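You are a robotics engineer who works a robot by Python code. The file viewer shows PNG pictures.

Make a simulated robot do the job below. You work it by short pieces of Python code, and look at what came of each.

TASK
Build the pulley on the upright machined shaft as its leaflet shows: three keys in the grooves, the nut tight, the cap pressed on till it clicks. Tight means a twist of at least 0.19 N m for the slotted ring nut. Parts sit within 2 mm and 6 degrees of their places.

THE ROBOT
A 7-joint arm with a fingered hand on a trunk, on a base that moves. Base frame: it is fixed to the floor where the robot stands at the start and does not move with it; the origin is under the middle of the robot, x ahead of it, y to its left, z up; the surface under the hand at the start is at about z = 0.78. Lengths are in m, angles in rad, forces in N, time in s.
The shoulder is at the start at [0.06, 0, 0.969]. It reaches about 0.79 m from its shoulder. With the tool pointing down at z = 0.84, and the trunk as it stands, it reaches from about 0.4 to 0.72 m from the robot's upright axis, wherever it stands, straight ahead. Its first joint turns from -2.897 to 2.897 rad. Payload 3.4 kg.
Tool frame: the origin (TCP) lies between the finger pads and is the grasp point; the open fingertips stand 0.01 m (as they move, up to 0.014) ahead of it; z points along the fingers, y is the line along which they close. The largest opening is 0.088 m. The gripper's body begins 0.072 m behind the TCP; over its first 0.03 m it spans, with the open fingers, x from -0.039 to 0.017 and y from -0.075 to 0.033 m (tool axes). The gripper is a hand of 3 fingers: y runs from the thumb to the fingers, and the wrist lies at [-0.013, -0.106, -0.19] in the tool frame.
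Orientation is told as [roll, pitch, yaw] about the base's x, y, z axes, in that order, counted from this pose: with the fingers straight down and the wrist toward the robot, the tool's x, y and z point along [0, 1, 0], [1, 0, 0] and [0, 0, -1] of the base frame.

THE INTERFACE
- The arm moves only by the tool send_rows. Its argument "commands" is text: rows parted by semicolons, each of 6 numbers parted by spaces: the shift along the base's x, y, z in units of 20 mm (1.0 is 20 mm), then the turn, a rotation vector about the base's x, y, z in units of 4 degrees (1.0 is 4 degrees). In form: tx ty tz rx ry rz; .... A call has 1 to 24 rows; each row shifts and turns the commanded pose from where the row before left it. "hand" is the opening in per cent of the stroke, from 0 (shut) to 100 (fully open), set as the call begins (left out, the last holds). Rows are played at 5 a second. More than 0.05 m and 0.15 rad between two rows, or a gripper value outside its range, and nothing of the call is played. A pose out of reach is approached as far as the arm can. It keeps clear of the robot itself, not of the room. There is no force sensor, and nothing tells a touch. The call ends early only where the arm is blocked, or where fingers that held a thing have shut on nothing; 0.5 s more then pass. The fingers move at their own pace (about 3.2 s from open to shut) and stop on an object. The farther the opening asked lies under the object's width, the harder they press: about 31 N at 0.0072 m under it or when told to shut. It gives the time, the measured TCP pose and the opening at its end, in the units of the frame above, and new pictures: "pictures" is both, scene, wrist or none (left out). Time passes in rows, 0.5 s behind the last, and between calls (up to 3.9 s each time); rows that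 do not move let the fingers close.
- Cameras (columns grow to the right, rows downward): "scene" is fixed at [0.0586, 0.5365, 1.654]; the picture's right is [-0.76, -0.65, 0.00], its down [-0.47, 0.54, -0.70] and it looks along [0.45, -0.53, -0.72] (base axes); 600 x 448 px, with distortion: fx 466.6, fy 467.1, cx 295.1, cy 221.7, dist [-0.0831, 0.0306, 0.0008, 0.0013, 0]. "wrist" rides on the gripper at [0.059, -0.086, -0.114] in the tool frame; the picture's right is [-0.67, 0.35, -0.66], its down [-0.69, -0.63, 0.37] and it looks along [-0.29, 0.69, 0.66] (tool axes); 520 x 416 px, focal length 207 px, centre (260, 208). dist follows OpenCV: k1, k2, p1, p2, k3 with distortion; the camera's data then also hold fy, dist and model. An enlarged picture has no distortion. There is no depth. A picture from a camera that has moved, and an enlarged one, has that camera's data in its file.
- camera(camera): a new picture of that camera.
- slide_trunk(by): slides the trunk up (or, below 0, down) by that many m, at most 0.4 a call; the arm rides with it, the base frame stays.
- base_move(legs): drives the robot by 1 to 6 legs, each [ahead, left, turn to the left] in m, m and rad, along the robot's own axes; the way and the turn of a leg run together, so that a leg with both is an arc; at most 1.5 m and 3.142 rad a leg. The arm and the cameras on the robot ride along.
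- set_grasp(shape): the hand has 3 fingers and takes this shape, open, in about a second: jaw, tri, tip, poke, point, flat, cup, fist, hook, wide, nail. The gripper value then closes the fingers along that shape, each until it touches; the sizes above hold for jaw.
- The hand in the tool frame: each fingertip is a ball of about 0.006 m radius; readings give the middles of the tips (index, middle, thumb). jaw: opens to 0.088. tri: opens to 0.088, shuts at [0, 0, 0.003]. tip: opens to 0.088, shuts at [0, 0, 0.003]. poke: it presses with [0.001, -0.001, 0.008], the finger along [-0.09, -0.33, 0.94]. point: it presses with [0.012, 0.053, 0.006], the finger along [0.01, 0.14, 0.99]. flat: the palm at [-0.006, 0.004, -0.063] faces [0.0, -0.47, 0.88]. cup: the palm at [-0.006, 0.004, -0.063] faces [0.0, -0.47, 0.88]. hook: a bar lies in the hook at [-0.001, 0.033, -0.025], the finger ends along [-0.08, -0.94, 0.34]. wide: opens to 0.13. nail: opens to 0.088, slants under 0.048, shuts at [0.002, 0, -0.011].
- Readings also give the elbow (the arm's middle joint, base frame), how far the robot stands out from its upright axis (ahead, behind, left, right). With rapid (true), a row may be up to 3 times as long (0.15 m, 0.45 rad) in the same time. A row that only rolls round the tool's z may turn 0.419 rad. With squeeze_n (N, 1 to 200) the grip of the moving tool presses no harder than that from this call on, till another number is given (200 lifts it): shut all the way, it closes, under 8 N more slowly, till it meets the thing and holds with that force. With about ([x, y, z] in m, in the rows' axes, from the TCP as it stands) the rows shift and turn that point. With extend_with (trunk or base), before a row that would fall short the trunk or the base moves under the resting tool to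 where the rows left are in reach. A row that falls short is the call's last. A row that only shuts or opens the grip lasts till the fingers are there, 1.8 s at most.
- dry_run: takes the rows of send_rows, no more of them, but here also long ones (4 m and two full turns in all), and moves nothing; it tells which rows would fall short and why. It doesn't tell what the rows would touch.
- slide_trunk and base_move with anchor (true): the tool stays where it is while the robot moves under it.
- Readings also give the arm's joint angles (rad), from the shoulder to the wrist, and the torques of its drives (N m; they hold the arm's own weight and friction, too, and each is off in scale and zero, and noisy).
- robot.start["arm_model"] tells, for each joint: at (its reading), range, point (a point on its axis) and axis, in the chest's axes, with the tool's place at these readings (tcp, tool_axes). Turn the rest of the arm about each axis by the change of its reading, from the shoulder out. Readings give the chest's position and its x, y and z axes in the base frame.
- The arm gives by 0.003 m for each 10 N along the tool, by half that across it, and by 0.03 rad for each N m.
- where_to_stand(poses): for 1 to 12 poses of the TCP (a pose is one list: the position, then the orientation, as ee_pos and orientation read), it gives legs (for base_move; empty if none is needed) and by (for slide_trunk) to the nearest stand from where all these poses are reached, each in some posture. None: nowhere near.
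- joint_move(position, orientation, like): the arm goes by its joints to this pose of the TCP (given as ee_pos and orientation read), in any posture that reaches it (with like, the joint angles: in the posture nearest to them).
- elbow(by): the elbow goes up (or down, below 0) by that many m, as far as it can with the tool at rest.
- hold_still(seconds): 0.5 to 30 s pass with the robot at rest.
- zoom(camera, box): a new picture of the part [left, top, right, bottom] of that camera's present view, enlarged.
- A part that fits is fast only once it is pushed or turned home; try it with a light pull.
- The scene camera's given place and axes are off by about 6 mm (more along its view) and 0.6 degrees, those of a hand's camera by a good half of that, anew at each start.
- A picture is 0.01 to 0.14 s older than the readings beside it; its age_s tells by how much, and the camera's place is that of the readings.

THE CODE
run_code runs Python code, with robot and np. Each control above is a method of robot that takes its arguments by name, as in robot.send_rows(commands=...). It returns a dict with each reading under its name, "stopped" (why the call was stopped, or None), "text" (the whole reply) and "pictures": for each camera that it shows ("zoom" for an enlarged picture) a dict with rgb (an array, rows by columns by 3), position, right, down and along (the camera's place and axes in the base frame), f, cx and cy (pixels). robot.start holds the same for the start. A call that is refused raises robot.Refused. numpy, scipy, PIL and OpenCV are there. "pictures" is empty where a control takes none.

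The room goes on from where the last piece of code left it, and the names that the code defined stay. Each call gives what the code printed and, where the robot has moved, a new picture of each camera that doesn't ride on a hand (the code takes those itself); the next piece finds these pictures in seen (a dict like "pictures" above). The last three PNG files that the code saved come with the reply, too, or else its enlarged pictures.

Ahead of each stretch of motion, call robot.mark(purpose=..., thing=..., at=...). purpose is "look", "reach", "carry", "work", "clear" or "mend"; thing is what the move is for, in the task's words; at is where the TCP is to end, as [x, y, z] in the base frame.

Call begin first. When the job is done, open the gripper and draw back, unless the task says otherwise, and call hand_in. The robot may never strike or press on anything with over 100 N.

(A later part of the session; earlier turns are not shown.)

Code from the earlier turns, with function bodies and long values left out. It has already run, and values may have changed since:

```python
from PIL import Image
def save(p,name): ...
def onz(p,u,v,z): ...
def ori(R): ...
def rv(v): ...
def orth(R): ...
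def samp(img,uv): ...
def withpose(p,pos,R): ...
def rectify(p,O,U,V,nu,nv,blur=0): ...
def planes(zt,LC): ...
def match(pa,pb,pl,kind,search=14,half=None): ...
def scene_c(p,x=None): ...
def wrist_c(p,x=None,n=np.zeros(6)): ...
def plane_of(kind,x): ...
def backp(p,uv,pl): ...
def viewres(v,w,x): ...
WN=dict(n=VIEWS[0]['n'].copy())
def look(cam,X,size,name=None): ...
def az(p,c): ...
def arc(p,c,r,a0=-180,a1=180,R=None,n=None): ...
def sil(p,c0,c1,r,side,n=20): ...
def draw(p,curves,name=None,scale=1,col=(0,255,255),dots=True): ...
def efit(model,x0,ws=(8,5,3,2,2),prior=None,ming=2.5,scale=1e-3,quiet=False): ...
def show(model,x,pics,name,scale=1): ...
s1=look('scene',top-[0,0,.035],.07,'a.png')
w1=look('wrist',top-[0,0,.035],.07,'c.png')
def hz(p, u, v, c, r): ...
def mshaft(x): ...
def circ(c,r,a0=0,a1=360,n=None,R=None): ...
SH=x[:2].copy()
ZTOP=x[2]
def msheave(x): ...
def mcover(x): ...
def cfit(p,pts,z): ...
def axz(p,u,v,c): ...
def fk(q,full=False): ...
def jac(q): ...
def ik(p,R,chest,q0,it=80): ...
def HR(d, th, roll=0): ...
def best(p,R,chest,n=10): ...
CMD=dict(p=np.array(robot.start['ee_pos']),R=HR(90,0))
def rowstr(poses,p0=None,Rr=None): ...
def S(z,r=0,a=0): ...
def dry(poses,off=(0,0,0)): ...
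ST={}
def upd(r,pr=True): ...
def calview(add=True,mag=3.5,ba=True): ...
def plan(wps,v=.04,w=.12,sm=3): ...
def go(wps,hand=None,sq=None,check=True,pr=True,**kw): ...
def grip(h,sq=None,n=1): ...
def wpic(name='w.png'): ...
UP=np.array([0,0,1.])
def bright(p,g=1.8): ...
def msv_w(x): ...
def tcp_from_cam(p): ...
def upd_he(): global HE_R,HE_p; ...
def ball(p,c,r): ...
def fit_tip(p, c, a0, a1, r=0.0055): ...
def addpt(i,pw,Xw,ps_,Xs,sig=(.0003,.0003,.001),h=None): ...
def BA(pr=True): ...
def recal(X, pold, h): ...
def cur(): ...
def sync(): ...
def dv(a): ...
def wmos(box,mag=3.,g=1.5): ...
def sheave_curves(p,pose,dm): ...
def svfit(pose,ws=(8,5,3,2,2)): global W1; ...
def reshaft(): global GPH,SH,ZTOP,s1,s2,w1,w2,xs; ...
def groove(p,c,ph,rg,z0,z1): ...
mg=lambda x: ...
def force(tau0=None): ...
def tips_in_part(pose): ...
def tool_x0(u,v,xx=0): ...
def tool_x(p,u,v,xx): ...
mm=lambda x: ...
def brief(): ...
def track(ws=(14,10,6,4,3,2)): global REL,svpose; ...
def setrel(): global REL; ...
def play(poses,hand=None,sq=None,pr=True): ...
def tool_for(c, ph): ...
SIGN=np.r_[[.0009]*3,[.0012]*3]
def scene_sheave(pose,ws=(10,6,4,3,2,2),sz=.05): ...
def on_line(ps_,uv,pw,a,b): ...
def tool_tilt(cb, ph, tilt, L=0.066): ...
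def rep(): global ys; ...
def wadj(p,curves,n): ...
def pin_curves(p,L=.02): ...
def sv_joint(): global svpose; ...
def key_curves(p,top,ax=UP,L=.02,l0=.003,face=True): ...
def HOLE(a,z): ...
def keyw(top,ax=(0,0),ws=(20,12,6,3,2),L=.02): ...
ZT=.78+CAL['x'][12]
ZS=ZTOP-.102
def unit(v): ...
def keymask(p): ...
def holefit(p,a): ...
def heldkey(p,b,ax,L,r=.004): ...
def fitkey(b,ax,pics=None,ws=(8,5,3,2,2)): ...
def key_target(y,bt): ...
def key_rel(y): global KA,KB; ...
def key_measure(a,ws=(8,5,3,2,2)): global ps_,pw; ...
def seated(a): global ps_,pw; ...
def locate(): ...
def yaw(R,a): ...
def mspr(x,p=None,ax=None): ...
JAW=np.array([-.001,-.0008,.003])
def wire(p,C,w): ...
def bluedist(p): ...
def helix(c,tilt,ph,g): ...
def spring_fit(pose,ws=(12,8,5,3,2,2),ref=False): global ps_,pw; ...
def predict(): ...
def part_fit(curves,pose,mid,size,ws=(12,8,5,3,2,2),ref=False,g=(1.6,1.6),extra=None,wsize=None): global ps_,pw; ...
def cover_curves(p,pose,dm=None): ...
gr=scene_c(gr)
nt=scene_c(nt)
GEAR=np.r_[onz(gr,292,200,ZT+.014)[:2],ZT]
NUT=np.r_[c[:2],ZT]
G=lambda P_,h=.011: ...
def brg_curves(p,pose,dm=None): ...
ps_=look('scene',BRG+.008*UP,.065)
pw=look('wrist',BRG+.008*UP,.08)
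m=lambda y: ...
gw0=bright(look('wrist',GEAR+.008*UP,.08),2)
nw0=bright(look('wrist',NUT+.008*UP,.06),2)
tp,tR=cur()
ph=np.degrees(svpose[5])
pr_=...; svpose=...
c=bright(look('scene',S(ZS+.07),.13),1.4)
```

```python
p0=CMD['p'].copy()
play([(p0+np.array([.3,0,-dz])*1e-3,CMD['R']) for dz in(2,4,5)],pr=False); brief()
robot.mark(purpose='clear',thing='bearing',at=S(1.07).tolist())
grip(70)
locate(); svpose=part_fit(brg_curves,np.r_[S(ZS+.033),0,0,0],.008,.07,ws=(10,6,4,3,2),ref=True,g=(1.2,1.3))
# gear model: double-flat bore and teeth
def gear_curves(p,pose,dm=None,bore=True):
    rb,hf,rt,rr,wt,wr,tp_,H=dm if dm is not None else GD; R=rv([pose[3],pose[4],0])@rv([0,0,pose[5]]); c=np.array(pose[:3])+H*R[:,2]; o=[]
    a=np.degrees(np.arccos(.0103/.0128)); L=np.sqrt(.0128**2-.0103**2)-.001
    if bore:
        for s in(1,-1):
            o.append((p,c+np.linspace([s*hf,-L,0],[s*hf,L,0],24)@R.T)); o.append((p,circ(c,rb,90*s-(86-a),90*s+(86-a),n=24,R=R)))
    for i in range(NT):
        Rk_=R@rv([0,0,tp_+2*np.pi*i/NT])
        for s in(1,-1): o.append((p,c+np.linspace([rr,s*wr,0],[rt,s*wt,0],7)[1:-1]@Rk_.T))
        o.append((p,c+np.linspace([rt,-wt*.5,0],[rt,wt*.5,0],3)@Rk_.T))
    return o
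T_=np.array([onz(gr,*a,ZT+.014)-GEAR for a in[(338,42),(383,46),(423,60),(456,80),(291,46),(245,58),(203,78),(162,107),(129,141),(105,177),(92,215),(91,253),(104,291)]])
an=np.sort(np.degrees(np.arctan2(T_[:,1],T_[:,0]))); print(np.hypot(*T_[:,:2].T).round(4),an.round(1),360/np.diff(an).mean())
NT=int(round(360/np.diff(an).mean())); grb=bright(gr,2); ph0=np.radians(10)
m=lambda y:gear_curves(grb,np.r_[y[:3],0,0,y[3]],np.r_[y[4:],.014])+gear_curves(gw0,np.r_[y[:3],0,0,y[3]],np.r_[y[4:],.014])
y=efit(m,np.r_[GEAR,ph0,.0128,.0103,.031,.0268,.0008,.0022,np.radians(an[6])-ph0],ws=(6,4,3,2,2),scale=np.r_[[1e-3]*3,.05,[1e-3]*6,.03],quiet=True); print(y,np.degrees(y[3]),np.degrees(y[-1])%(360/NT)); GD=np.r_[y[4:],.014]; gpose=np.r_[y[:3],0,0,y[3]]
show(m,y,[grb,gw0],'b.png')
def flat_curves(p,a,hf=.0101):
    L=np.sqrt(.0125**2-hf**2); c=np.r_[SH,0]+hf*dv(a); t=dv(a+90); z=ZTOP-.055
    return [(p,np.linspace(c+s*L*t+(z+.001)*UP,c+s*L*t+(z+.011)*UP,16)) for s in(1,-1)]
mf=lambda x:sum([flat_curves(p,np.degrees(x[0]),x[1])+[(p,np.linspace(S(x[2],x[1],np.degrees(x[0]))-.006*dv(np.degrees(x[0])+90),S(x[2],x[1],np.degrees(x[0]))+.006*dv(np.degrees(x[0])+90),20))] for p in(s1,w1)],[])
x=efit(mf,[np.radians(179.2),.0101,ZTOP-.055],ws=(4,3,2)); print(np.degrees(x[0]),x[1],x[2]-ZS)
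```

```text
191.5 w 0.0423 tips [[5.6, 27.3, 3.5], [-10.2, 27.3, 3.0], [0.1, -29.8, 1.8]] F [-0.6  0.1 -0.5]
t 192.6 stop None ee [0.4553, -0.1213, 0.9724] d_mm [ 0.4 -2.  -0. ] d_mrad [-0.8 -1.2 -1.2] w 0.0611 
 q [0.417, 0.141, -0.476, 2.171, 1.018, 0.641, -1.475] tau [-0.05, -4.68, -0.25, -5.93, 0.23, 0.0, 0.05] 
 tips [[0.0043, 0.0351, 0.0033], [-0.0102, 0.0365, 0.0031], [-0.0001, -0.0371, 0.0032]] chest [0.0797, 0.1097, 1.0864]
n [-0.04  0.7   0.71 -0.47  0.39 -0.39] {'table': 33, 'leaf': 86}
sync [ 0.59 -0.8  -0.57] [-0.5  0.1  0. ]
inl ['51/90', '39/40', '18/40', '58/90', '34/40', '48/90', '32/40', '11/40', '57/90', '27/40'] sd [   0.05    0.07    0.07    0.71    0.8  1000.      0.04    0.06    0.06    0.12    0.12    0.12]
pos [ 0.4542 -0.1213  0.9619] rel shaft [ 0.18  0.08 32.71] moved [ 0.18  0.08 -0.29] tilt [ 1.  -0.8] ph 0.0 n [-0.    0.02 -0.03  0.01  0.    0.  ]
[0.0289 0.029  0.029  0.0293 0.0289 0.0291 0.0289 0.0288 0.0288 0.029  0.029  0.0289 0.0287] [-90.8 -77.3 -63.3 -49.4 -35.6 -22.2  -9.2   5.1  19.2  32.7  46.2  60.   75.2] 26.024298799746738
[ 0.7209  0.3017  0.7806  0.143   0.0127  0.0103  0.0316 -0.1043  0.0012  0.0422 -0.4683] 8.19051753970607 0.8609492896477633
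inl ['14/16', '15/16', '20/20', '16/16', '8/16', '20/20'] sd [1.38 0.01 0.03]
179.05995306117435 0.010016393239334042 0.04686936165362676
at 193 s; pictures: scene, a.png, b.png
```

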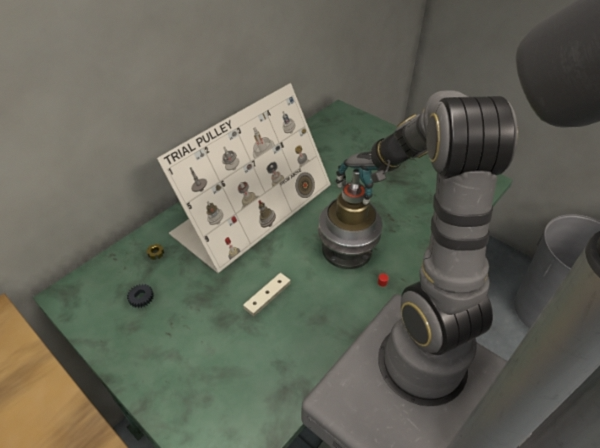

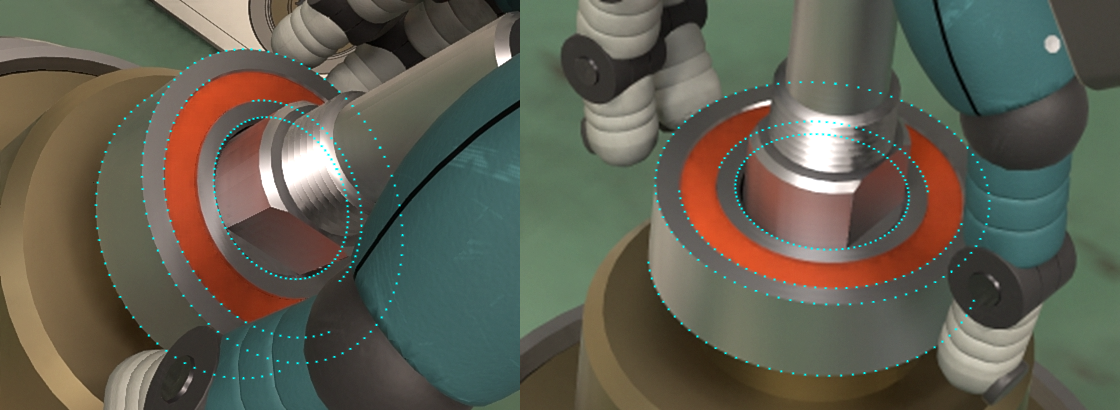

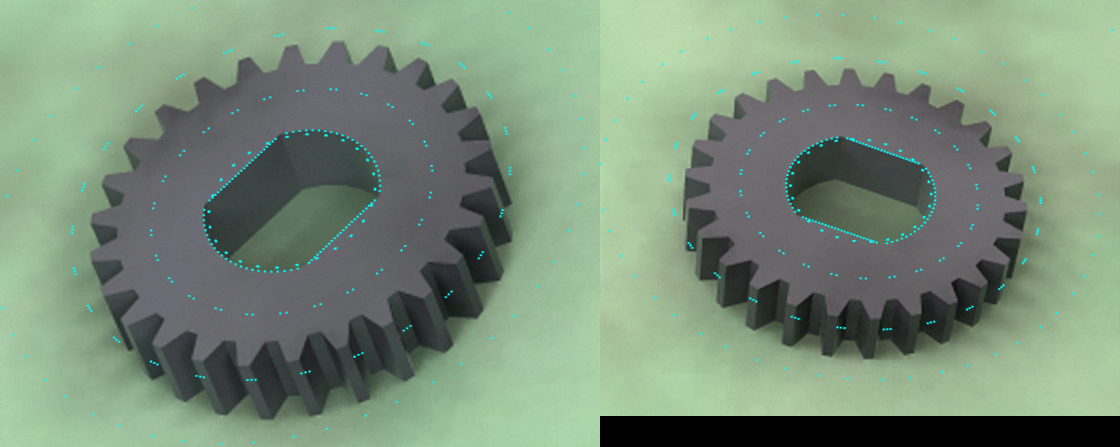

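```python
FPH=np.degrees(x[0])-180
m=lambda y:gear_curves(grb,np.r_[y[:3],0,0,y[3]],np.r_[y[4:],.014])+gear_curves(gw0,np.r_[y[:3],0,0,y[3]],np.r_[y[4:],.014])
y=efit(m,np.r_[gpose[:3],gpose[5],.0127,.0103,.029,.0252,.0008,.0022,np.radians(-8.4)-gpose[5]],ws=(4,3,2,2),scale=np.r_[[1e-3]*3,.05,[1e-3]*6,.03],prior=np.r_[[1]*7,1e-5,1,1,1],quiet=True); print(y,np.degrees(y[3])); GD=np.r_[y[4:],.014]; gpose=np.r_[y[:3],0,0,y[3]]; GEAR=y[:3]
p0=CMD['p'].copy(); R_=CMD['R']; Rg=HR(90,5); tgt=GEAR+.0075*UP-Rg@JAW
robot.mark(purpose='reach',thing='gear',at=tgt.tolist())
go([(p0+.03*UP,R_,.02),(S(1.075),R_),([.56,.08,1.06],Rg),(tgt+.12*UP+[-.01,-.01,0],Rg),(tgt+.022*UP,Rg,.025)],hand=82)
locate()
def part_fit(curves,pose,mid,size,ws=(12,8,5,3,2,2),ref=False,g=(1.6,1.6),extra=None,wsize=None,scene=True):
    global pw,ps_
    pw=bright(look('wrist',pose[:3]+mid*UP,wsize or size),g[0]); ps_=bright(look('scene',pose[:3]+mid*UP,size),g[1])
    m=lambda y:(curves(ps_,y[:6]) if scene else [])+wadj(pw,curves(pw,y[:6])+(extra(pw) if extra else []),y[6:])
    y=efit(m,np.r_[pose,np.zeros(6)],ws=ws,prior=np.r_[[1]*6,SIGN*(.1 if ref else 1)],scale=np.r_[[1e-3]*3,.02,.02,.02,[1e-3]*6],quiet=True); cs=m(y)
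    Image.fromarray(np.hstack([draw(p,[C for q,C in cs if q is p])[:410] for p in(pw,ps_)])).save('a.png'); WN['n']=WN['n']+y[6:]
    print('pos',y[:3],'rel shaft',((y[:3]-S(ZS))*1e3).round(2),'moved',((y[:3]-pose[:3])*1e3).round(2),'tilt',(y[3:5]*1e3).round(1),'ph',round(np.degrees(y[5]),2),'n',(y[6:]*1e3).round(2)); return y[:6]
svpose=part_fit(gear_curves,gpose,.008,.07,ws=(4,3,2),g=(2,2))
```

```text
[ 0.7209  0.3016  0.7805  0.1422  0.0127  0.0103  0.0291  0.0252  0.0009  0.002  -0.2817] 8.146546404541766
23 rows
t 197.8 stop None ee [0.7231, 0.3028, 0.8137] d_mm [1.4 0.4 0.6] d_mrad [ 9.7 -0.  -1. ] w 0.0723 
 q [-0.443, 1.096, -0.199, 1.201, 0.014, 0.222, 0.436] tau [-0.06, -9.76, -1.01, -6.36, 0.02, -0.52, 0.06] 
 tips [[0.0056, 0.0419, 0.0027], [-0.0102, 0.0422, 0.0026], [-0.0005, -0.0428, 0.0028]] chest [0.081, 0.1094, 1.0858]
n [ 0.14  0.68  0.85  0.09 -0.17 -0.43] {'table': 26, 'leaf': 0}
sync [ 0.32  1.9  -0.7 ] [ 9.9  1.5 -1.4]
pos [0.7209 0.3017 0.7805] rel shaft [ 266.95  423.02 -148.72] moved [ 0.06  0.01 -0.03] tilt [2.8 1.4] ph 8.22 n [ 0.17 -0.23  0.15  0.96  0.41  0.8 ]
at 198 s; pictures: scene, a.png
```

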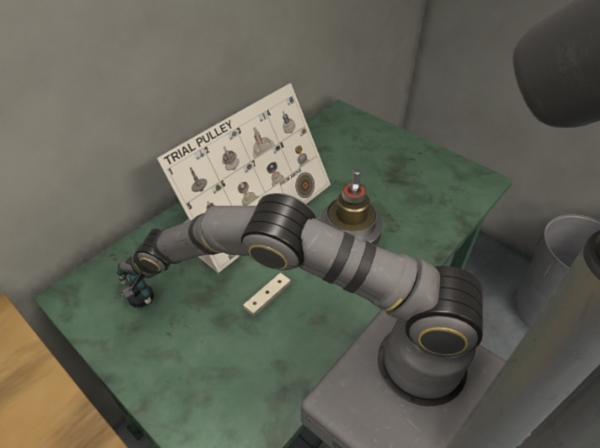

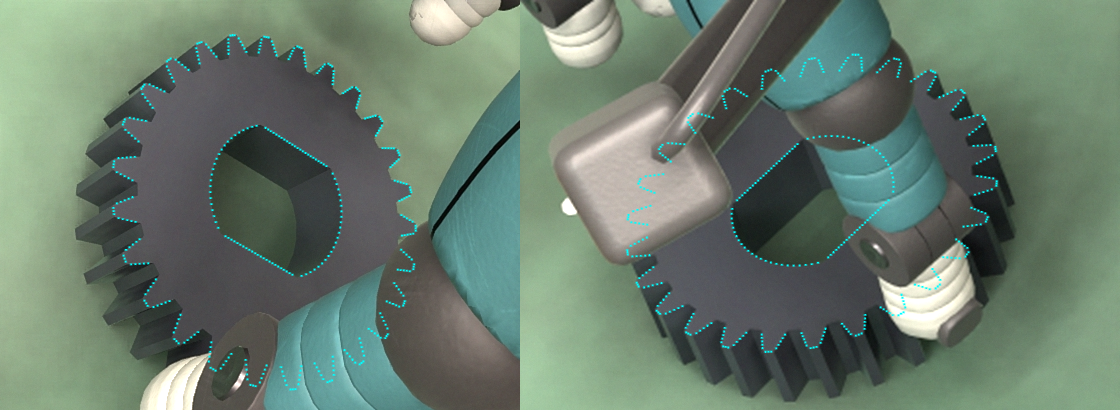

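```python
sync(); go([(tgt+.01*UP,Rg),(tgt,Rg)],v=.007,sm=2,pr=False)
locate(); play([(tgt,Rg)]*5,hand=0,sq=18)
locate(); svpose=part_fit(gear_curves,gpose,.008,.07,ws=(10,6,4,3,2),g=(2,2),scene=False,ref=True); setrel(); print(np.array(tips_in_part(svpose)))
```

```text
sync [ 0.16 -0.04  0.06] [1.  0.4 0.8]
n [-0.3   1.64 -0.37  0.26  0.41  0.35] {'table': 22, 'leaf': 0}
sync [-0.81  0.71  0.65] [-8.  -0.8 -0.6]
t 200.8 stop None ee [0.7225, 0.3016, 0.7903] d_mm [ 0.8 -0.8 -0.8] d_mrad [ 2.7 -5.  -2. ] w 0.0497 
 q [-0.45, 1.154, -0.211, 1.176, 0.016, 0.188, 0.45] tau [0.17, -9.13, -1.02, -5.51, -0.04, -0.17, 0.01] 
 tips [[0.0047, 0.0288, 0.0027], [-0.0097, 0.0299, 0.0034], [0.0002, -0.0323, 0.0029]] chest [0.0809, 0.1095, 1.0858]
n [-0.    0.3  -0.88  0.01  0.46 -0.14] {'table': 21, 'leaf': 0}
sync [ 0.62  0.34 -0.97] [ 2.4 -4.3 -0.2]
pos [0.7204 0.3015 0.7804] rel shaft [ 266.37  422.83 -148.87] moved [-0.52 -0.18 -0.18] tilt [0.6 0.9] ph 8.04 n [ 0.  0.  0.  0. -0.  0.]
[[ 31.4   3.    7.7]
 [ 32.9 -22.    5.7]
 [ 30.4 169.    6.8]]
at 201 s; pictures: scene, a.png
```

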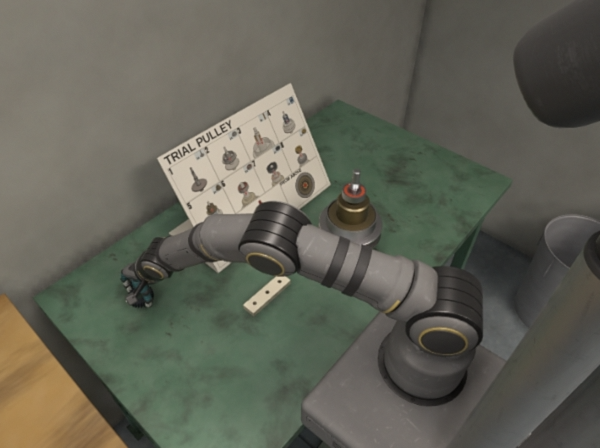

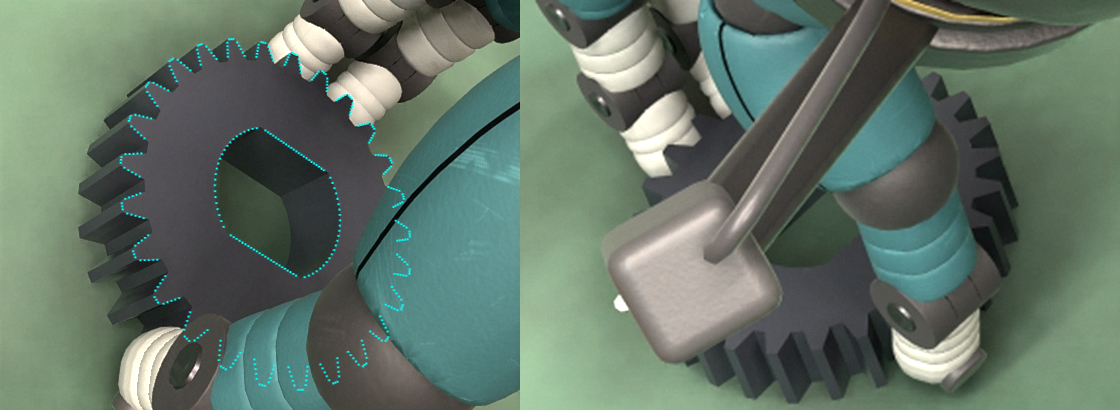

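```python
sync(); tp,tR=cur(); ph=FPH
robot.mark(purpose='carry',thing='gear',at=tool_for(S(ZS+.048),ph)[0].tolist())
go([(tp+.0003*UP,tR,.0003),(tp+.025*UP,tR,.012),tool_for([.69,.28,.92],6),tool_for([.53,.05,ZTOP+.025],1),tool_for(S(ZTOP+.022,.012,65),ph),tool_for(S(ZTOP+.005),ph)+(.012,)],v=.042,sm=3)
locate(); pr_=predict(); svpose=part_fit(gear_curves,pr_,.008,.07,ws=(12,10,6,4,3,2),ref=True,g=(2,2.2))
```

```text
sync [0. 0. 0.] [ 0. -0.  0.]
22 rows
t 205.7 stop None ee [0.4559, -0.122, 1.0472] d_mm [-0.2 -1.6  1.2] d_mrad [2.6 4.8 2.9] w 0.0482 
 q [0.089, -0.031, -0.778, 2.073, 0.686, 0.742, -1.115] tau [0.12, -3.37, -0.14, -7.02, 0.5, -0.24, 0.03] 
 tips [[0.0062, 0.0294, 0.0039], [-0.0093, 0.0294, 0.0029], [0.0015, -0.0337, 0.0024]] chest [0.0796, 0.1098, 1.0872]
n [ 0.53  1.56  1.24 -0.01  1.15  3.11] {'table': 51, 'leaf': 95}
sync [-1.02 -1.16  1.52] [1.1 3.4 3.2]
pos [ 0.4527 -0.1227  1.0375] rel shaft [ -1.34  -1.35 108.28] moved [-0.28 -0.2  -0.25] tilt [-12.9   6.4] ph -1.18 n [ 0.08  0.01  0.01 -0.01 -0.02  0.01]
at 206 s; pictures: scene, a.png
```

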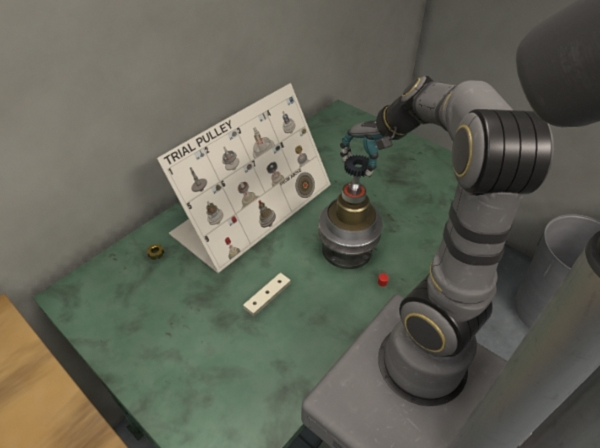

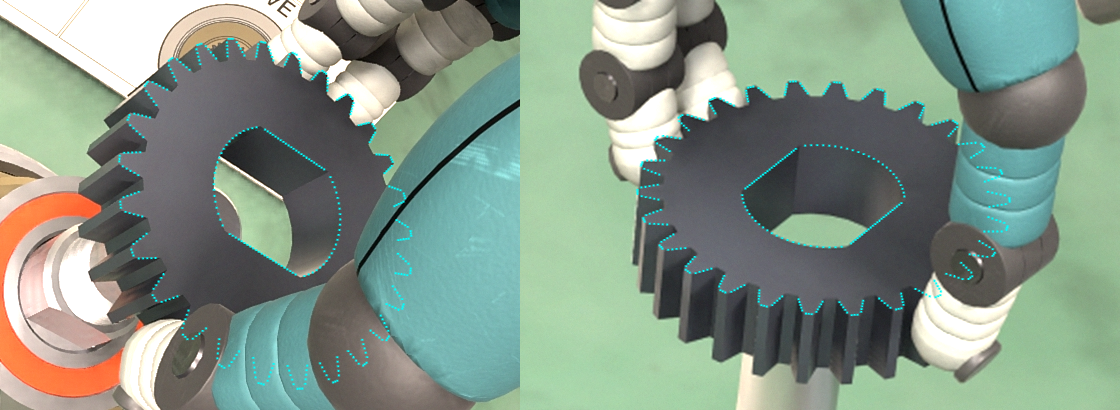

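```python
setrel()
go([tool_for(S(ZTOP+.001),ph)+(.003,),tool_for(S(ZS+.075),ph)],v=.008,sm=3,pr=False)
def gfit():
    global svpose
    locate(); svpose=part_fit(gear_curves,predict(),.008,.07,ws=(8,5,3,2),ref=True,g=(2,2.2)); setrel()
gfit()
```

```text
n [-0.26  0.58 -0.19 -0.06  1.    0.37] {'table': 42, 'leaf': 92}
sync [ 0.22 -1.01 -0.85] [-6.4 -0.6  1.3]
pos [ 0.4543 -0.1224  1.0031] rel shaft [ 0.35 -1.07 73.88] moved [ 0.12  0.01 -0.27] tilt [19.9  0.8] ph -1.1 n [ 0.03 -0.02  0.01 -0.01 -0.02  0.  ]
at 208 s; pictures: scene, a.png
```

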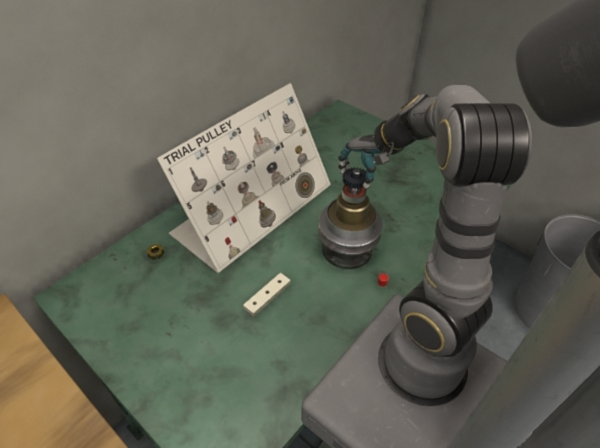

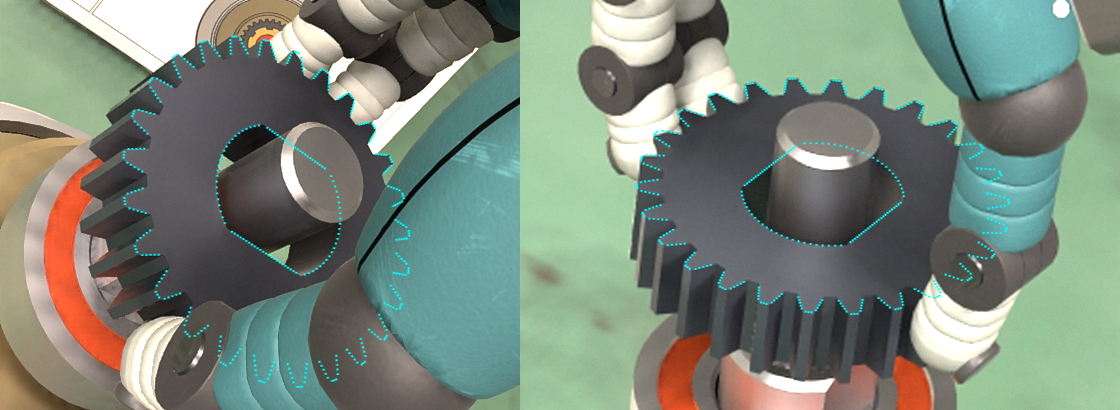

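```python
TAU0=np.array(ST['joint torques'])
play([tool_for(S(ZS+h*1e-3)+[.0002,-.0002,0],ph) for h in(73.2,72,70,67,64.5,62.5)],pr=False); brief(); gfit()
```

```text
209.6 w 0.0479 tips [[6.2, 29.4, 3.9], [-9.4, 28.7, 3.4], [0.3, -33.6, 3.1]] F [-1.1  0.7  1.2]
n [-0.13  0.61 -0.5  -0.75  0.57 -1.16] {'table': 40, 'leaf': 89}
sync [-0.26  0.82 -0.38] [ 7.6  1.  -2.9]
pos [ 0.4539 -0.1212  0.9912] rel shaft [-0.08  0.16 61.95] moved [-0.01 -0.55 -0.16] tilt [6.2 1.5] ph -0.12 n [-0.05  0.   -0.05  0.    0.02  0.  ]
at 210 s; pictures: scene, a.png
```

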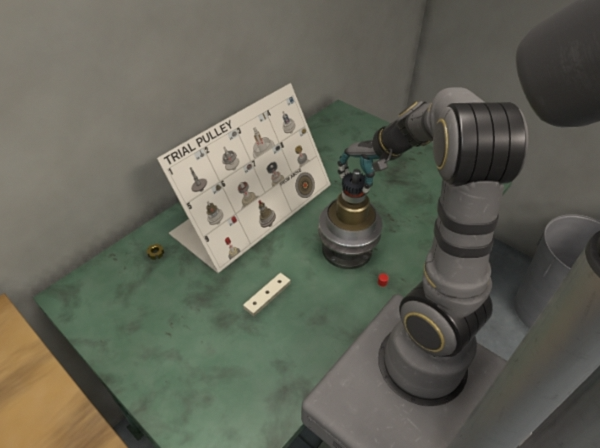

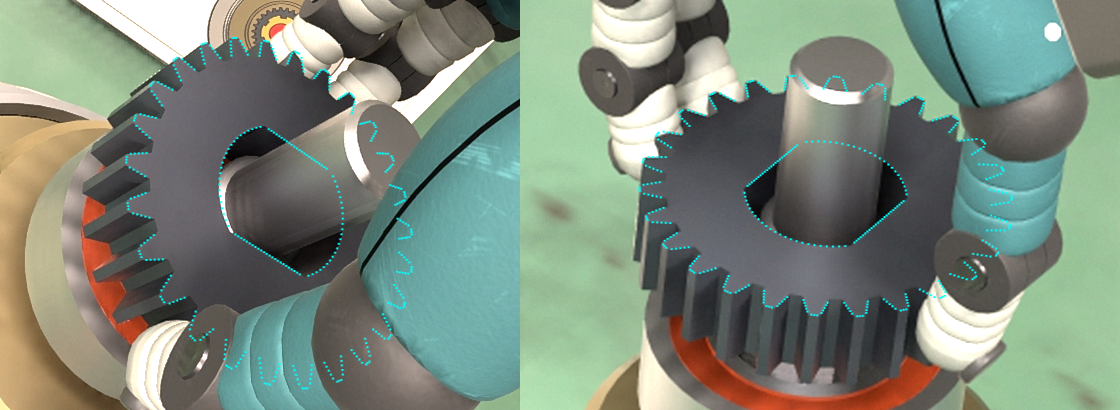

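```python
play([tool_for(S(ZS+h*1e-3),ph) for h in(61.2,60,58.5,56.5,55)],pr=False); brief(); gfit()
if svpose[2]<ZS+.0565 and abs(svpose[3:5]).max()<.04:
    play([tool_for(S(ZS+h*1e-3),ph) for h in(53,50,48,47)],pr=False); brief(); gfit()
```

```text
210.9 w 0.0479 tips [[4.4, 28.3, 3.7], [-8.9, 28.5, 4.0], [0.2, -34.0, 2.7]] F [ 0.8 -0.   0.2]
n [-1.26 -0.41  0.41 -0.84 -0.25 -1.83] {'table': 36, 'leaf': 91}
sync [ 0.37 -0.6   1.41] [-0.6 -4.5  5.2]
pos [ 0.4543 -0.1218  0.9856] rel shaft [ 0.28 -0.45 56.38] moved [-0.14  0.17 -0.02] tilt [-2.6 -3.3] ph -0.87 n [ 0.02 -0.04  0.02 -0.03 -0.    0.01]
212.1 w 0.0479 tips [[4.4, 28.3, 3.7], [-8.9, 28.5, 4.0], [0.2, -34.0, 2.7]] F [-0.7 -0.2 -2.4]
n [-1.01  0.4   0.27 -0.71  1.32  0.71] {'table': 39, 'leaf': 90}
sync [-0.08  0.12  0.38] [-1.7  3.  -4. ]
pos [ 0.4539 -0.1211  0.977 ] rel shaft [-0.09  0.3  47.75] moved [0.03 0.18 0.36] tilt [ 2.4 -0.5] ph -1.23 n [ 0.   -0.06  0.05 -0.03 -0.01  0.01]
at 212 s; pictures: scene, a.png
```

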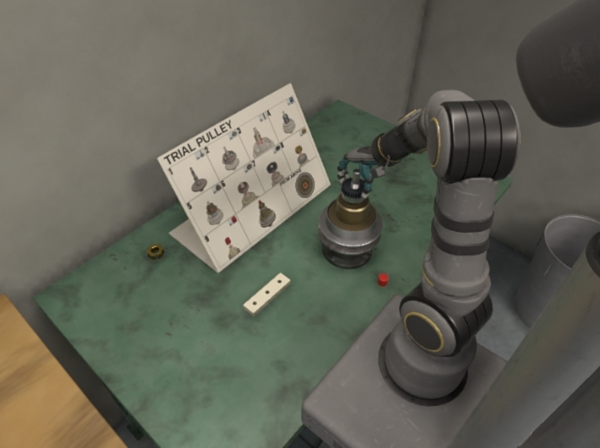

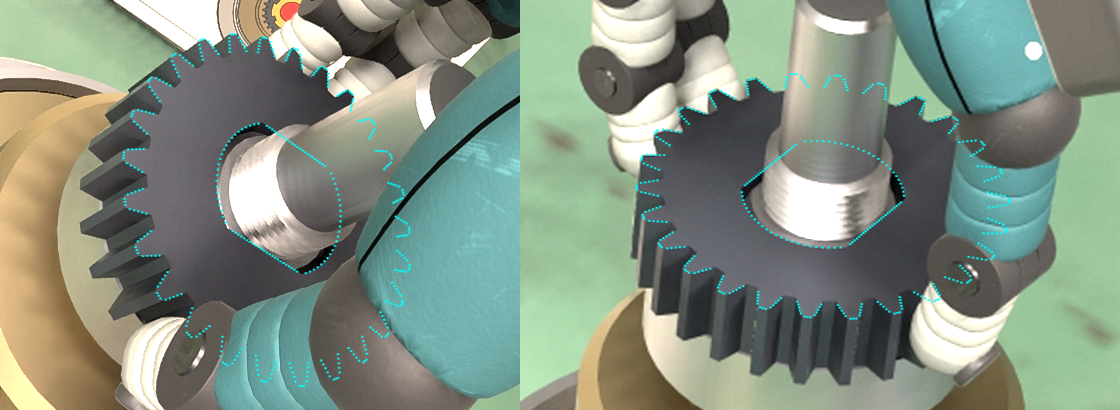

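```python
robot.mark(purpose='clear',thing='gear',at=S(1.07).tolist())
grip(76); locate()
svpose=part_fit(gear_curves,svpose,.008,.07,ws=(8,5,3,2),ref=True,g=(2,2.2)); gseat=svpose.copy()
def nut_curves(p,pose,dm=None):
    ro,rb,w,ri,H=dm if dm is not None else ND; R=rv([pose[3],pose[4],0])@rv([0,0,pose[5]]); c=np.array(pose[:3])+H*R[:,2]; o=[(p,circ(c,rb,R=R,n=70))]
    for i in range(6):
        Rk_=R@rv([0,0,np.pi/3*i]); o.append((p,circ(c,ro,11,49,n=16,R=Rk_)))
        for s in(1,-1): o.append((p,c+np.linspace([.0172,s*w,0],[.0194,s*w,0],6)@Rk_.T))
        o.append((p,c+np.linspace([ri,-.002,0],[ri,.002,0],6)@Rk_.T))
    return o+[(p,arc(p,pose[:3],ro,-80,80,R=rv([pose[3],pose[4],0])))]
e=onz(nt,316,287,ZT+.014)-NUT; ntb=bright(nt,1.8)
m=lambda y:nut_curves(ntb,np.r_[y[:3],0,0,y[3]],y[4:])+nut_curves(nw0,np.r_[y[:3],0,0,y[3]],y[4:])
y=efit(m,np.r_[NUT,np.arctan2(e[1],e[0]),.02,.0108,.003,.0167,.014],ws=(5,4,3,2,2),scale=np.r_[[1e-3]*3,.05,[1e-3]*5],quiet=True); print(y,np.degrees(y[3])); ND=y[4:]; NUT=y[:3]; npose=np.r_[y[:3],0,0,y[3]]; show(m,y,[ntb,nw0],'b.png')
edge=np.linspace([.6369,.1396,.785],[.7879,.1363,1.0467],60); shd=np.array(ST['chest position'])+[.0608,0,0]
for d_,th,ro in[(90,5,0),(80,3,-2.5),(75,5,-2.5),(75,2,-3),(70,5,-3),(70,8,-2),(65,8,-3)]:
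    R=HR(d_,th,ro); t=NUT+.0075*UP-R@JAW
    cl=[np.linalg.norm(edge-(t+R@np.array(c_)),axis=1).min()-r_ for c_,r_ in[((-.013,-.106,-.19),.055),((-.013,-.075,-.148),.04),((-.013,-.05,-.115),.036)]]
    print(d_,th,ro,'reach',np.linalg.norm(t+R@[-.013,-.106,-.19]-shd).round(4),'clear',np.round(cl,3))
```

```text
t 213.3 stop None ee [0.4565, -0.1207, 0.9869] d_mm [ 0.1 -1.  -0.2] d_mrad [-1.6  3.2 -1.8] w 0.0688 
 q [0.124, 0.108, -0.766, 2.178, 1.005, 0.642, -1.436] tau [-0.05, -4.26, -0.48, -6.27, 0.24, -0.01, 0.04] 
 tips [[0.0051, 0.0398, 0.0038], [-0.0102, 0.039, 0.0045], [-0.0002, -0.0406, 0.0028]] chest [0.0796, 0.1098, 1.0872]
n [ 0.27  0.47 -0.03 -1.28  0.07  0.28] {'table': 37, 'leaf': 86}
sync [-0.01 -0.25 -1.01] [ 0.1  1.4 -0.3]
pos [ 0.4538 -0.1211  0.9771] rel shaft [-0.15  0.26 47.84] moved [-0.06 -0.04  0.09] tilt [1.3 0.5] ph -1.32 n [-0.04 -0.07  0.03 -0.02  0.01  0.01]
[0.8009 0.1978 0.7807 2.6556 0.02   0.011  0.0029 0.0171 0.0139] 152.15558234706748
90 5 0 reach 0.5688 clear [ 0.001 -0.005  0.019]
80 3 -2.5 reach 0.5629 clear [0.024 0.015 0.026]
75 5 -2.5 reach 0.5623 clear [0.027 0.017 0.026]
75 2 -3 reach 0.5649 clear [0.035 0.025 0.031]
70 5 -3 reach 0.5635 clear [0.036 0.025 0.03 ]
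70 8 -2 reach 0.5614 clear [0.028 0.017 0.025]
65 8 -3 reach 0.5617 clear [0.038 0.026 0.03 ]
at 213 s; pictures: scene, a.png, b.png
```

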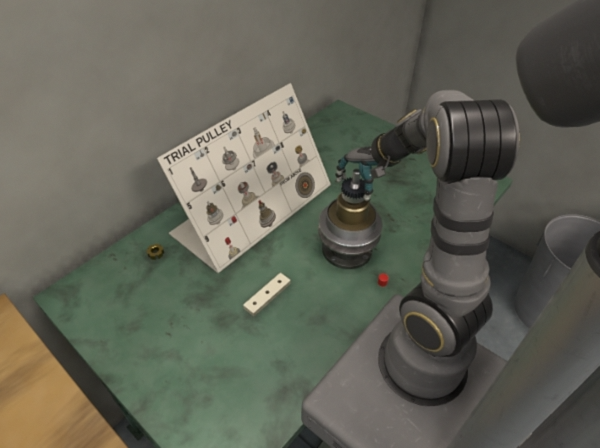

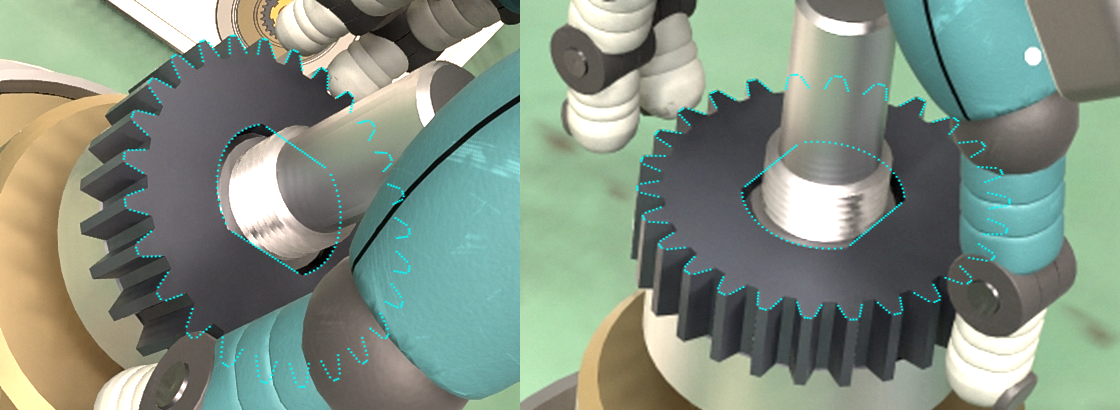

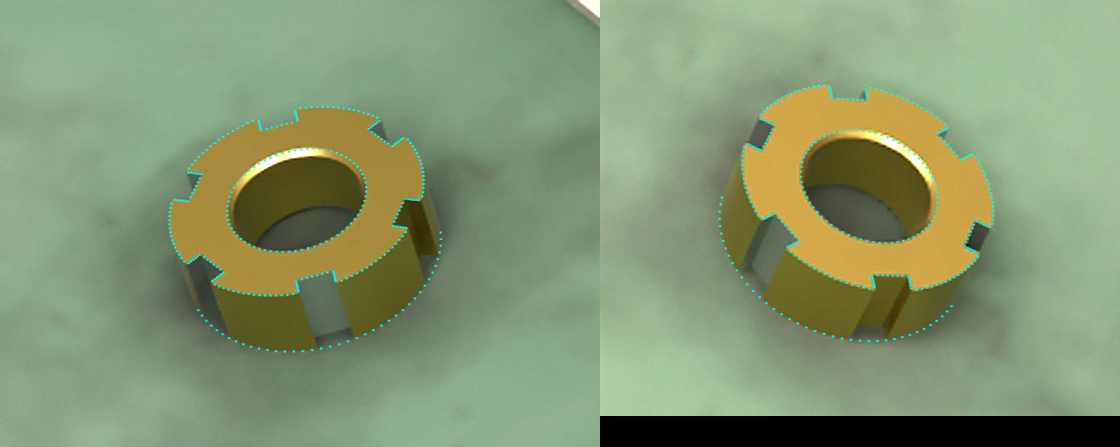

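```python
p0=CMD['p'].copy(); R_=CMD['R']; Rg=HR(65,7,-2.5); tgt=NUT+.0078*UP-Rg@JAW
wps=[(p0+.025*UP,R_,.02),(S(1.072),R_),([.58,.16,1.04],HR(70,6)),([.75,.235,.88],Rg),(tgt+.022*UP,Rg,.018)]
ps=plan(wps,v=.042)
print('clear',min(np.linalg.norm(edge-(t+R@np.array(c_)),axis=1).min()-r_ for t,R in ps for c_,r_ in[((-.013,-.106,-.19),.055),((-.013,-.075,-.148),.04),((-.013,-.05,-.115),.036),((-.012,.05,-.03),.01),((-.014,.027,-.068),.012),((-.009,.04,0),.007)]))
dry([w[:2] for w in wps]+[(tgt,Rg)])
robot.mark(purpose='reach',thing='slotted ring nut',at=tgt.tolist())
go(wps[:2],v=.03,pr=False) if False else None
play(ps[:],hand=None)
locate(); svpose=part_fit(nut_curves,npose,.008,.06,ws=(8,5,3,2),g=(1.8,1.8),scene=False,ref=True)
```

```text
clear 0.02691940359847845
every row is in reach
t 218.7 stop None ee [0.8027, 0.1987, 0.8142] d_mm [0.9 0.6 0.5] d_mrad [ 3.1 -2.2  6.8] w 0.0684 
 q [-0.134, 1.36, 0.124, 0.695, -0.775, 0.553, 1.164] tau [-0.01, -10.66, -0.14, -7.06, -0.18, -0.33, 0.03] 
 tips [[0.0051, 0.0398, 0.0038], [-0.0091, 0.0399, 0.0046], [-0.0002, -0.0406, 0.0028]] chest [0.0794, 0.1105, 1.0872]
n [ 0.12  0.89  0.16  0.22 -0.09  0.15] {'table': 7, 'leaf': 0}
sync [ 0.55  1.13 -0.67] [ 6.6 -0.2  5.8]
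pos [0.8012 0.1978 0.7802] rel shaft [ 347.2   319.18 -148.98] moved [ 0.26  0.02 -0.5 ] tilt [2.9 2.8] ph 152.19 n [ 0.  0.  0.  0. -0.  0.]
at 219 s; pictures: scene, a.png
```

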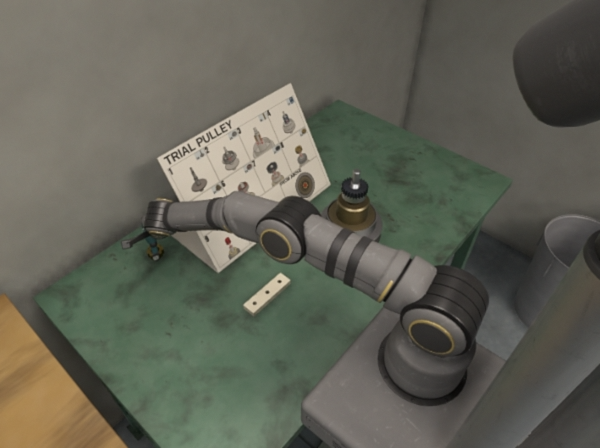

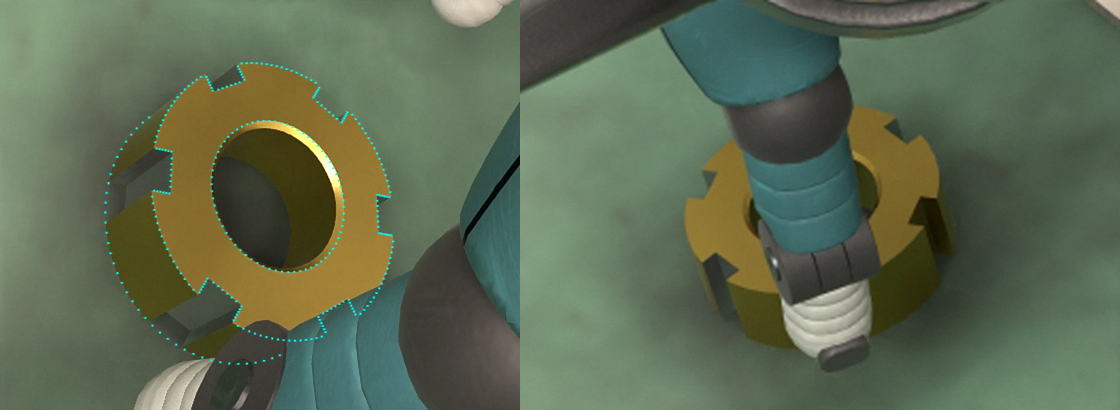

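```python
tgt=svpose[:3]+.008*UP-Rg@JAW
go([(tgt+.01*UP,Rg),(tgt,Rg)],v=.006,sm=2,pr=False,hand=60)
locate(); svpose=part_fit(nut_curves,npose,.008,.06,ws=(10,8,5,3,2),g=(1.8,1.8),scene=False,ref=True); tgt=svpose[:3]+.008*UP-Rg@JAW
play([(tgt,Rg)]*5,hand=0,sq=22)
locate(); svpose=part_fit(nut_curves,npose,.008,.06,ws=(14,10,6,4,3,2),g=(1.8,1.8),scene=False,ref=True); setrel(); print(np.array(tips_in_part(svpose)))
tp,tR=cur(); ph0=np.degrees(svpose[5])
for dd in(150,135):
    ph=ph0+dd-65
    wps=[(tp+.0003*UP,tR,.0003),(tp+.022*UP,tR,.011),tool_for([.75,.235,.87],ph0),tool_for([.56,.15,1.03],ph0+8),tool_for([.49,-.02,ZTOP+.025],ph0+(dd-65)*.6),tool_for(S(ZTOP+.022,.012,65),ph),tool_for(S(ZTOP+.005),ph)+(.012,)]
    dry([w[:2] for w in wps]+[tool_for(S(ZS+.068),ph-a) for a in range(0,301,20)])
```

```text
n [-0.2   1.61  0.03  0.36  0.    0.26] {'table': 7, 'leaf': 0}
sync [1.29 0.32 0.19] [-6.1  1.7 -7.6]
pos [0.8031 0.1967 0.7805] rel shaft [ 349.1   318.02 -148.77] moved [ 2.15 -1.14 -0.28] tilt [-0.9  1.1] ph 152.71 n [ 0.  0.  0.  0. -0.  0.]
t 222.5 stop None ee [0.8032, 0.1948, 0.791] d_mm [-0.8 -2.1 -0.6] d_mrad [-0.5 -5.   2.7] w 0.0308 
 q [-0.141, 1.433, 0.106, 0.63, -0.775, 0.541, 1.176] tau [-0.11, -11.5, 0.02, -6.82, -0.23, -0.45, 0.11] 
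 tips [[0.0061, 0.0196, 0.0028], [-0.01, 0.0208, 0.003], [-0.0001, -0.0234, 0.0026]] chest [0.0795, 0.1105, 1.0872]
n [-0.17  0.62 -0.02  0.15  0.01  0.11] {'table': 6, 'leaf': 0}
sync [-0.41 -0.09 -0.64] [ 0.4 -5.6  1.5]
pos [0.8019 0.1959 0.7807] rel shaft [ 347.91  317.23 -148.53] moved [ 0.97 -1.93 -0.05] tilt [ 16.3 -11.8] ph 155.21 n [ 0.  0.  0.  0. -0.  0.]
[[  22.3 -159.     8.9]
 [  23.4 -200.     7.1]
 [  22.2   -5.     6.6]]
would fall short: row 23 (row 23: joint 6, 7 at its end (1 is at the shoulder); short by 0.002 m and 0.262 rad; another posture of the arm reaches the last pose; with ext
would fall short: row 22, 23 (row 22: joint 6, 7 at its end (1 is at the shoulder); short by 0.001 m and 0.175 rad; another posture of the arm reaches the last pose; with
at 223 s; pictures: scene, a.png
```

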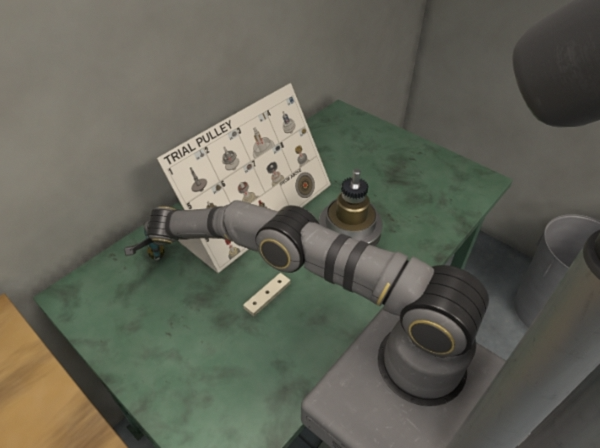

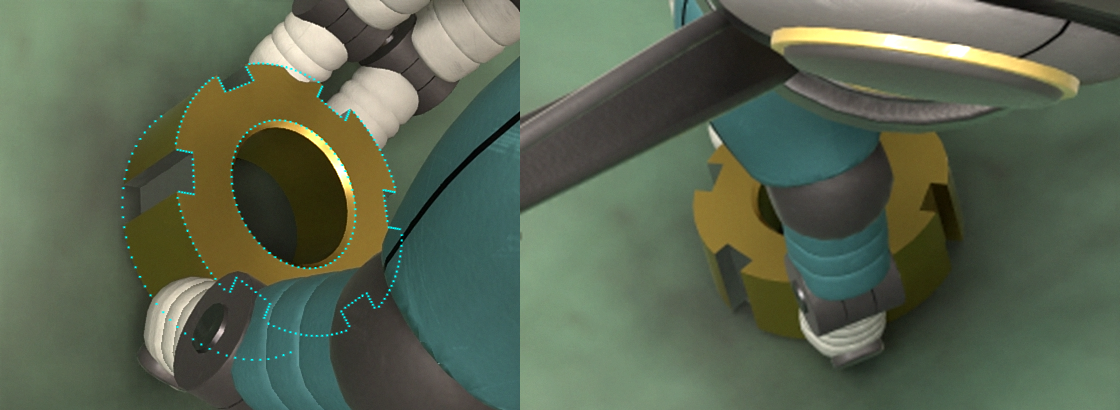

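```python
for dd in(230,210,190,170):
    ph=ph0+dd-65
    wps=[(tp+.0003*UP,tR,.0003),(tp+.022*UP,tR,.011),tool_for([.75,.235,.87],ph0),tool_for([.56,.15,1.03],ph0+12),tool_for([.49,-.04,ZTOP+.025],ph0+(dd-65)*.5),tool_for(S(ZTOP+.022,.012,65),ph),tool_for(S(ZTOP+.005),ph)+(.012,)]
    print(dd); dry([w[:2] for w in wps]+[tool_for(S(ZS+.068),ph-a) for a in np.linspace(0,dd+120,14)])
    s=ik(*tool_for(S(ZS+.068),ph),np.array(ST['chest position']),[0.4,0.1,-0.5,2.1,1.0,0.65,-1.45]); print(s[0].round(2),s[1:])
```

```text
230
would fall short: row 6, 7, 21 (row 6: joint 6 at its end (1 is at the shoulder); short by 0.023 m and 0.401 rad; another posture of the arm reaches the last pose; with e
[ 1.08  0.91  0.88  1.16 -0.46  2.01 -2.65] (np.float64(0.004185158215576613), np.float64(0.0), array([ 0.2673, -0.0696,  1.2307]))
210
would fall short: row 6, 21 (row 6: joint 6 at its end (1 is at the shoulder); short by 0.006 m and 0.105 rad; another posture of the arm reaches the last pose; with exte
[ 1.15  0.91  0.88  1.16 -0.29  1.94 -2.37] (np.float64(1.6057353334593849e-16), np.float64(0.06484151336946353), array([ 0.2534, -0.079 ,  1.2304]))
190
every row is in reach
[ 1.23  0.84  0.82  1.23 -0.09  1.79 -2.16] (np.float64(7.116736912978553e-17), np.float64(0.2150113544613257), array([ 0.2336, -0.0795,  1.2435]))
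170
every row is in reach
[ 1.24  0.69  0.62  1.37  0.18  1.61 -2.05] (np.float64(1.3225577527207056e-16), np.float64(0.39973040234436064), array([ 0.2205, -0.0601,  1.2708]))
at 223 s; pictures: scene
```

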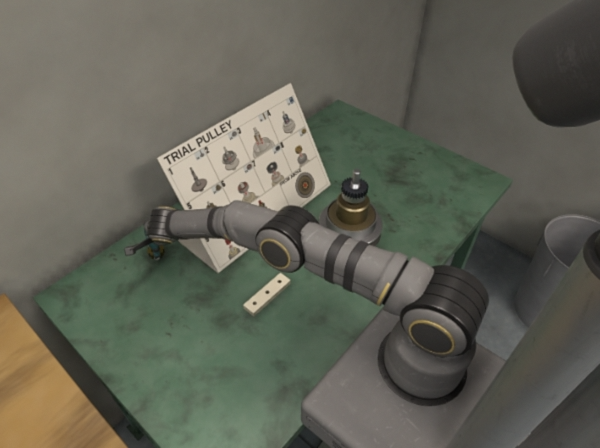

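```python
dd=185; ph=ph0+dd-65
wps=[(tp+.0003*UP,tR,.0003),(tp+.022*UP,tR,.011),([.75,.235,.88],tR),tool_for([.56,.15,1.03],ph0+14),tool_for([.49,-.04,ZTOP+.025],ph0+62),tool_for(S(ZTOP+.022,.012,65),ph-8),tool_for(S(ZTOP+.005),ph)+(.012,)]
ps=plan(wps,v=.042,w=.14)
print('clear',min(np.linalg.norm(edge-(t+R@np.array(c_)),axis=1).min()-r_ for t,R in ps for c_,r_ in[((-.013,-.106,-.19),.055),((-.013,-.075,-.148),.04),((-.013,-.05,-.115),.036),((-.012,.04,-.03),.01),((-.014,.027,-.068),.012)]))
robot.mark(purpose='carry',thing='slotted ring nut',at=tool_for(S(ZS+.068),ph)[0].tolist())
go(wps,v=.046,w=.145)
def nfit(ws=(8,5,3,2),scene=True):
    global svpose
    locate(); svpose=part_fit(nut_curves,predict(),.008,.06,ws=ws,ref=True,g=(1.4,1.7),scene=scene); setrel()
nfit((16,12,8,5,3,2))
```

```text
clear 0.025860399768799676
27 rows
t 229.4 stop None ee [0.4506, -0.1206, 1.0479] d_mm [-1.5 -0.2  1.5] d_mrad [-1.5  0.6 -7. ] w 0.0287 
 q [0.569, 0.656, -0.33, 1.196, 0.529, 1.943, -2.475] tau [-0.07, -8.27, -0.64, -6.57, 0.1, 0.49, 0.01] 
 tips [[0.0058, 0.0202, 0.0032], [-0.0089, 0.0212, 0.0032], [0.0001, -0.0231, 0.0021]] chest [0.0801, 0.1089, 1.0872]
n [-0.99  1.51 -0.36 -1.04  0.07 -3.32] {'table': 31, 'leaf': 42}
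sync [-0.41  0.56  1.16] [ 0.2 -0.2 -8. ]
pos [ 0.4536 -0.1204  1.0372] rel shaft [ -0.35   0.98 107.96] moved [ 0.07  0.43 -0.2 ] tilt [-0.6 22.1] ph -85.61 n [-0.01  0.02 -0.04  0.01  0.01 -0.01]
at 229 s; pictures: scene, a.png
```

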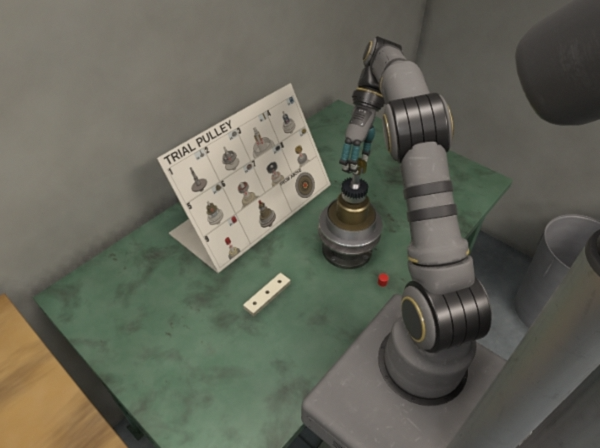

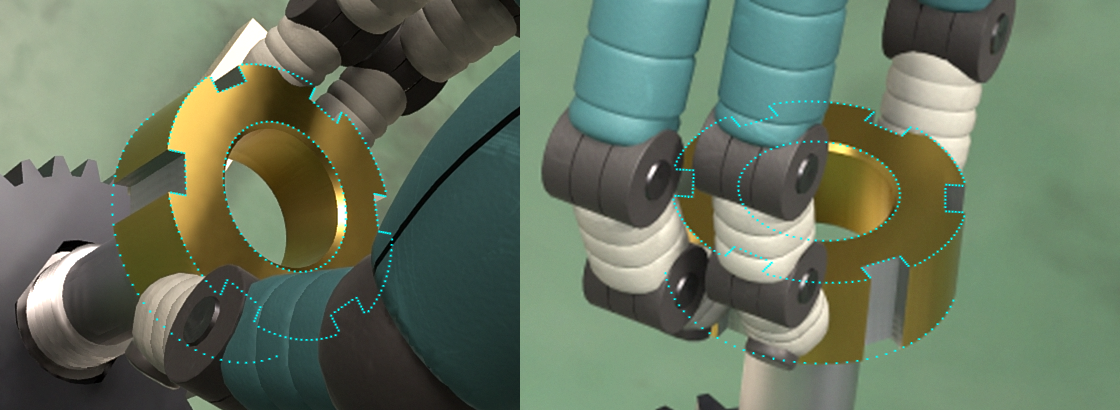

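```python
ph=np.degrees(svpose[5])
go([tool_for(S(ZTOP+.001),ph)+(.003,),tool_for(S(ZS+.0755),ph)],v=.008,sm=3,pr=False); nfit(); print(ST['joint angles'],ST['joint torques'])
```

```text
n [-0.65  0.26  0.17 -0.22 -0.62  0.28] {'table': 34, 'leaf': 31}
sync [ 0.42 -0.84  0.66] [-2.7  2.8  4.4]
pos [ 0.4543 -0.1222  1.0053] rel shaft [ 0.33 -0.79 76.04] moved [-0.06  0.07 -0.12] tilt [-1.9  3.6] ph -85.35 n [-0.04  0.03 -0.08  0.    0.02 -0.01]
[0.576, 0.679, -0.319, 1.26, 0.527, 1.852, -2.525] [-0.08, -8.4, -0.95, -5.75, 0.15, 0.37, 0.03]
at 231 s; pictures: scene, a.png
```

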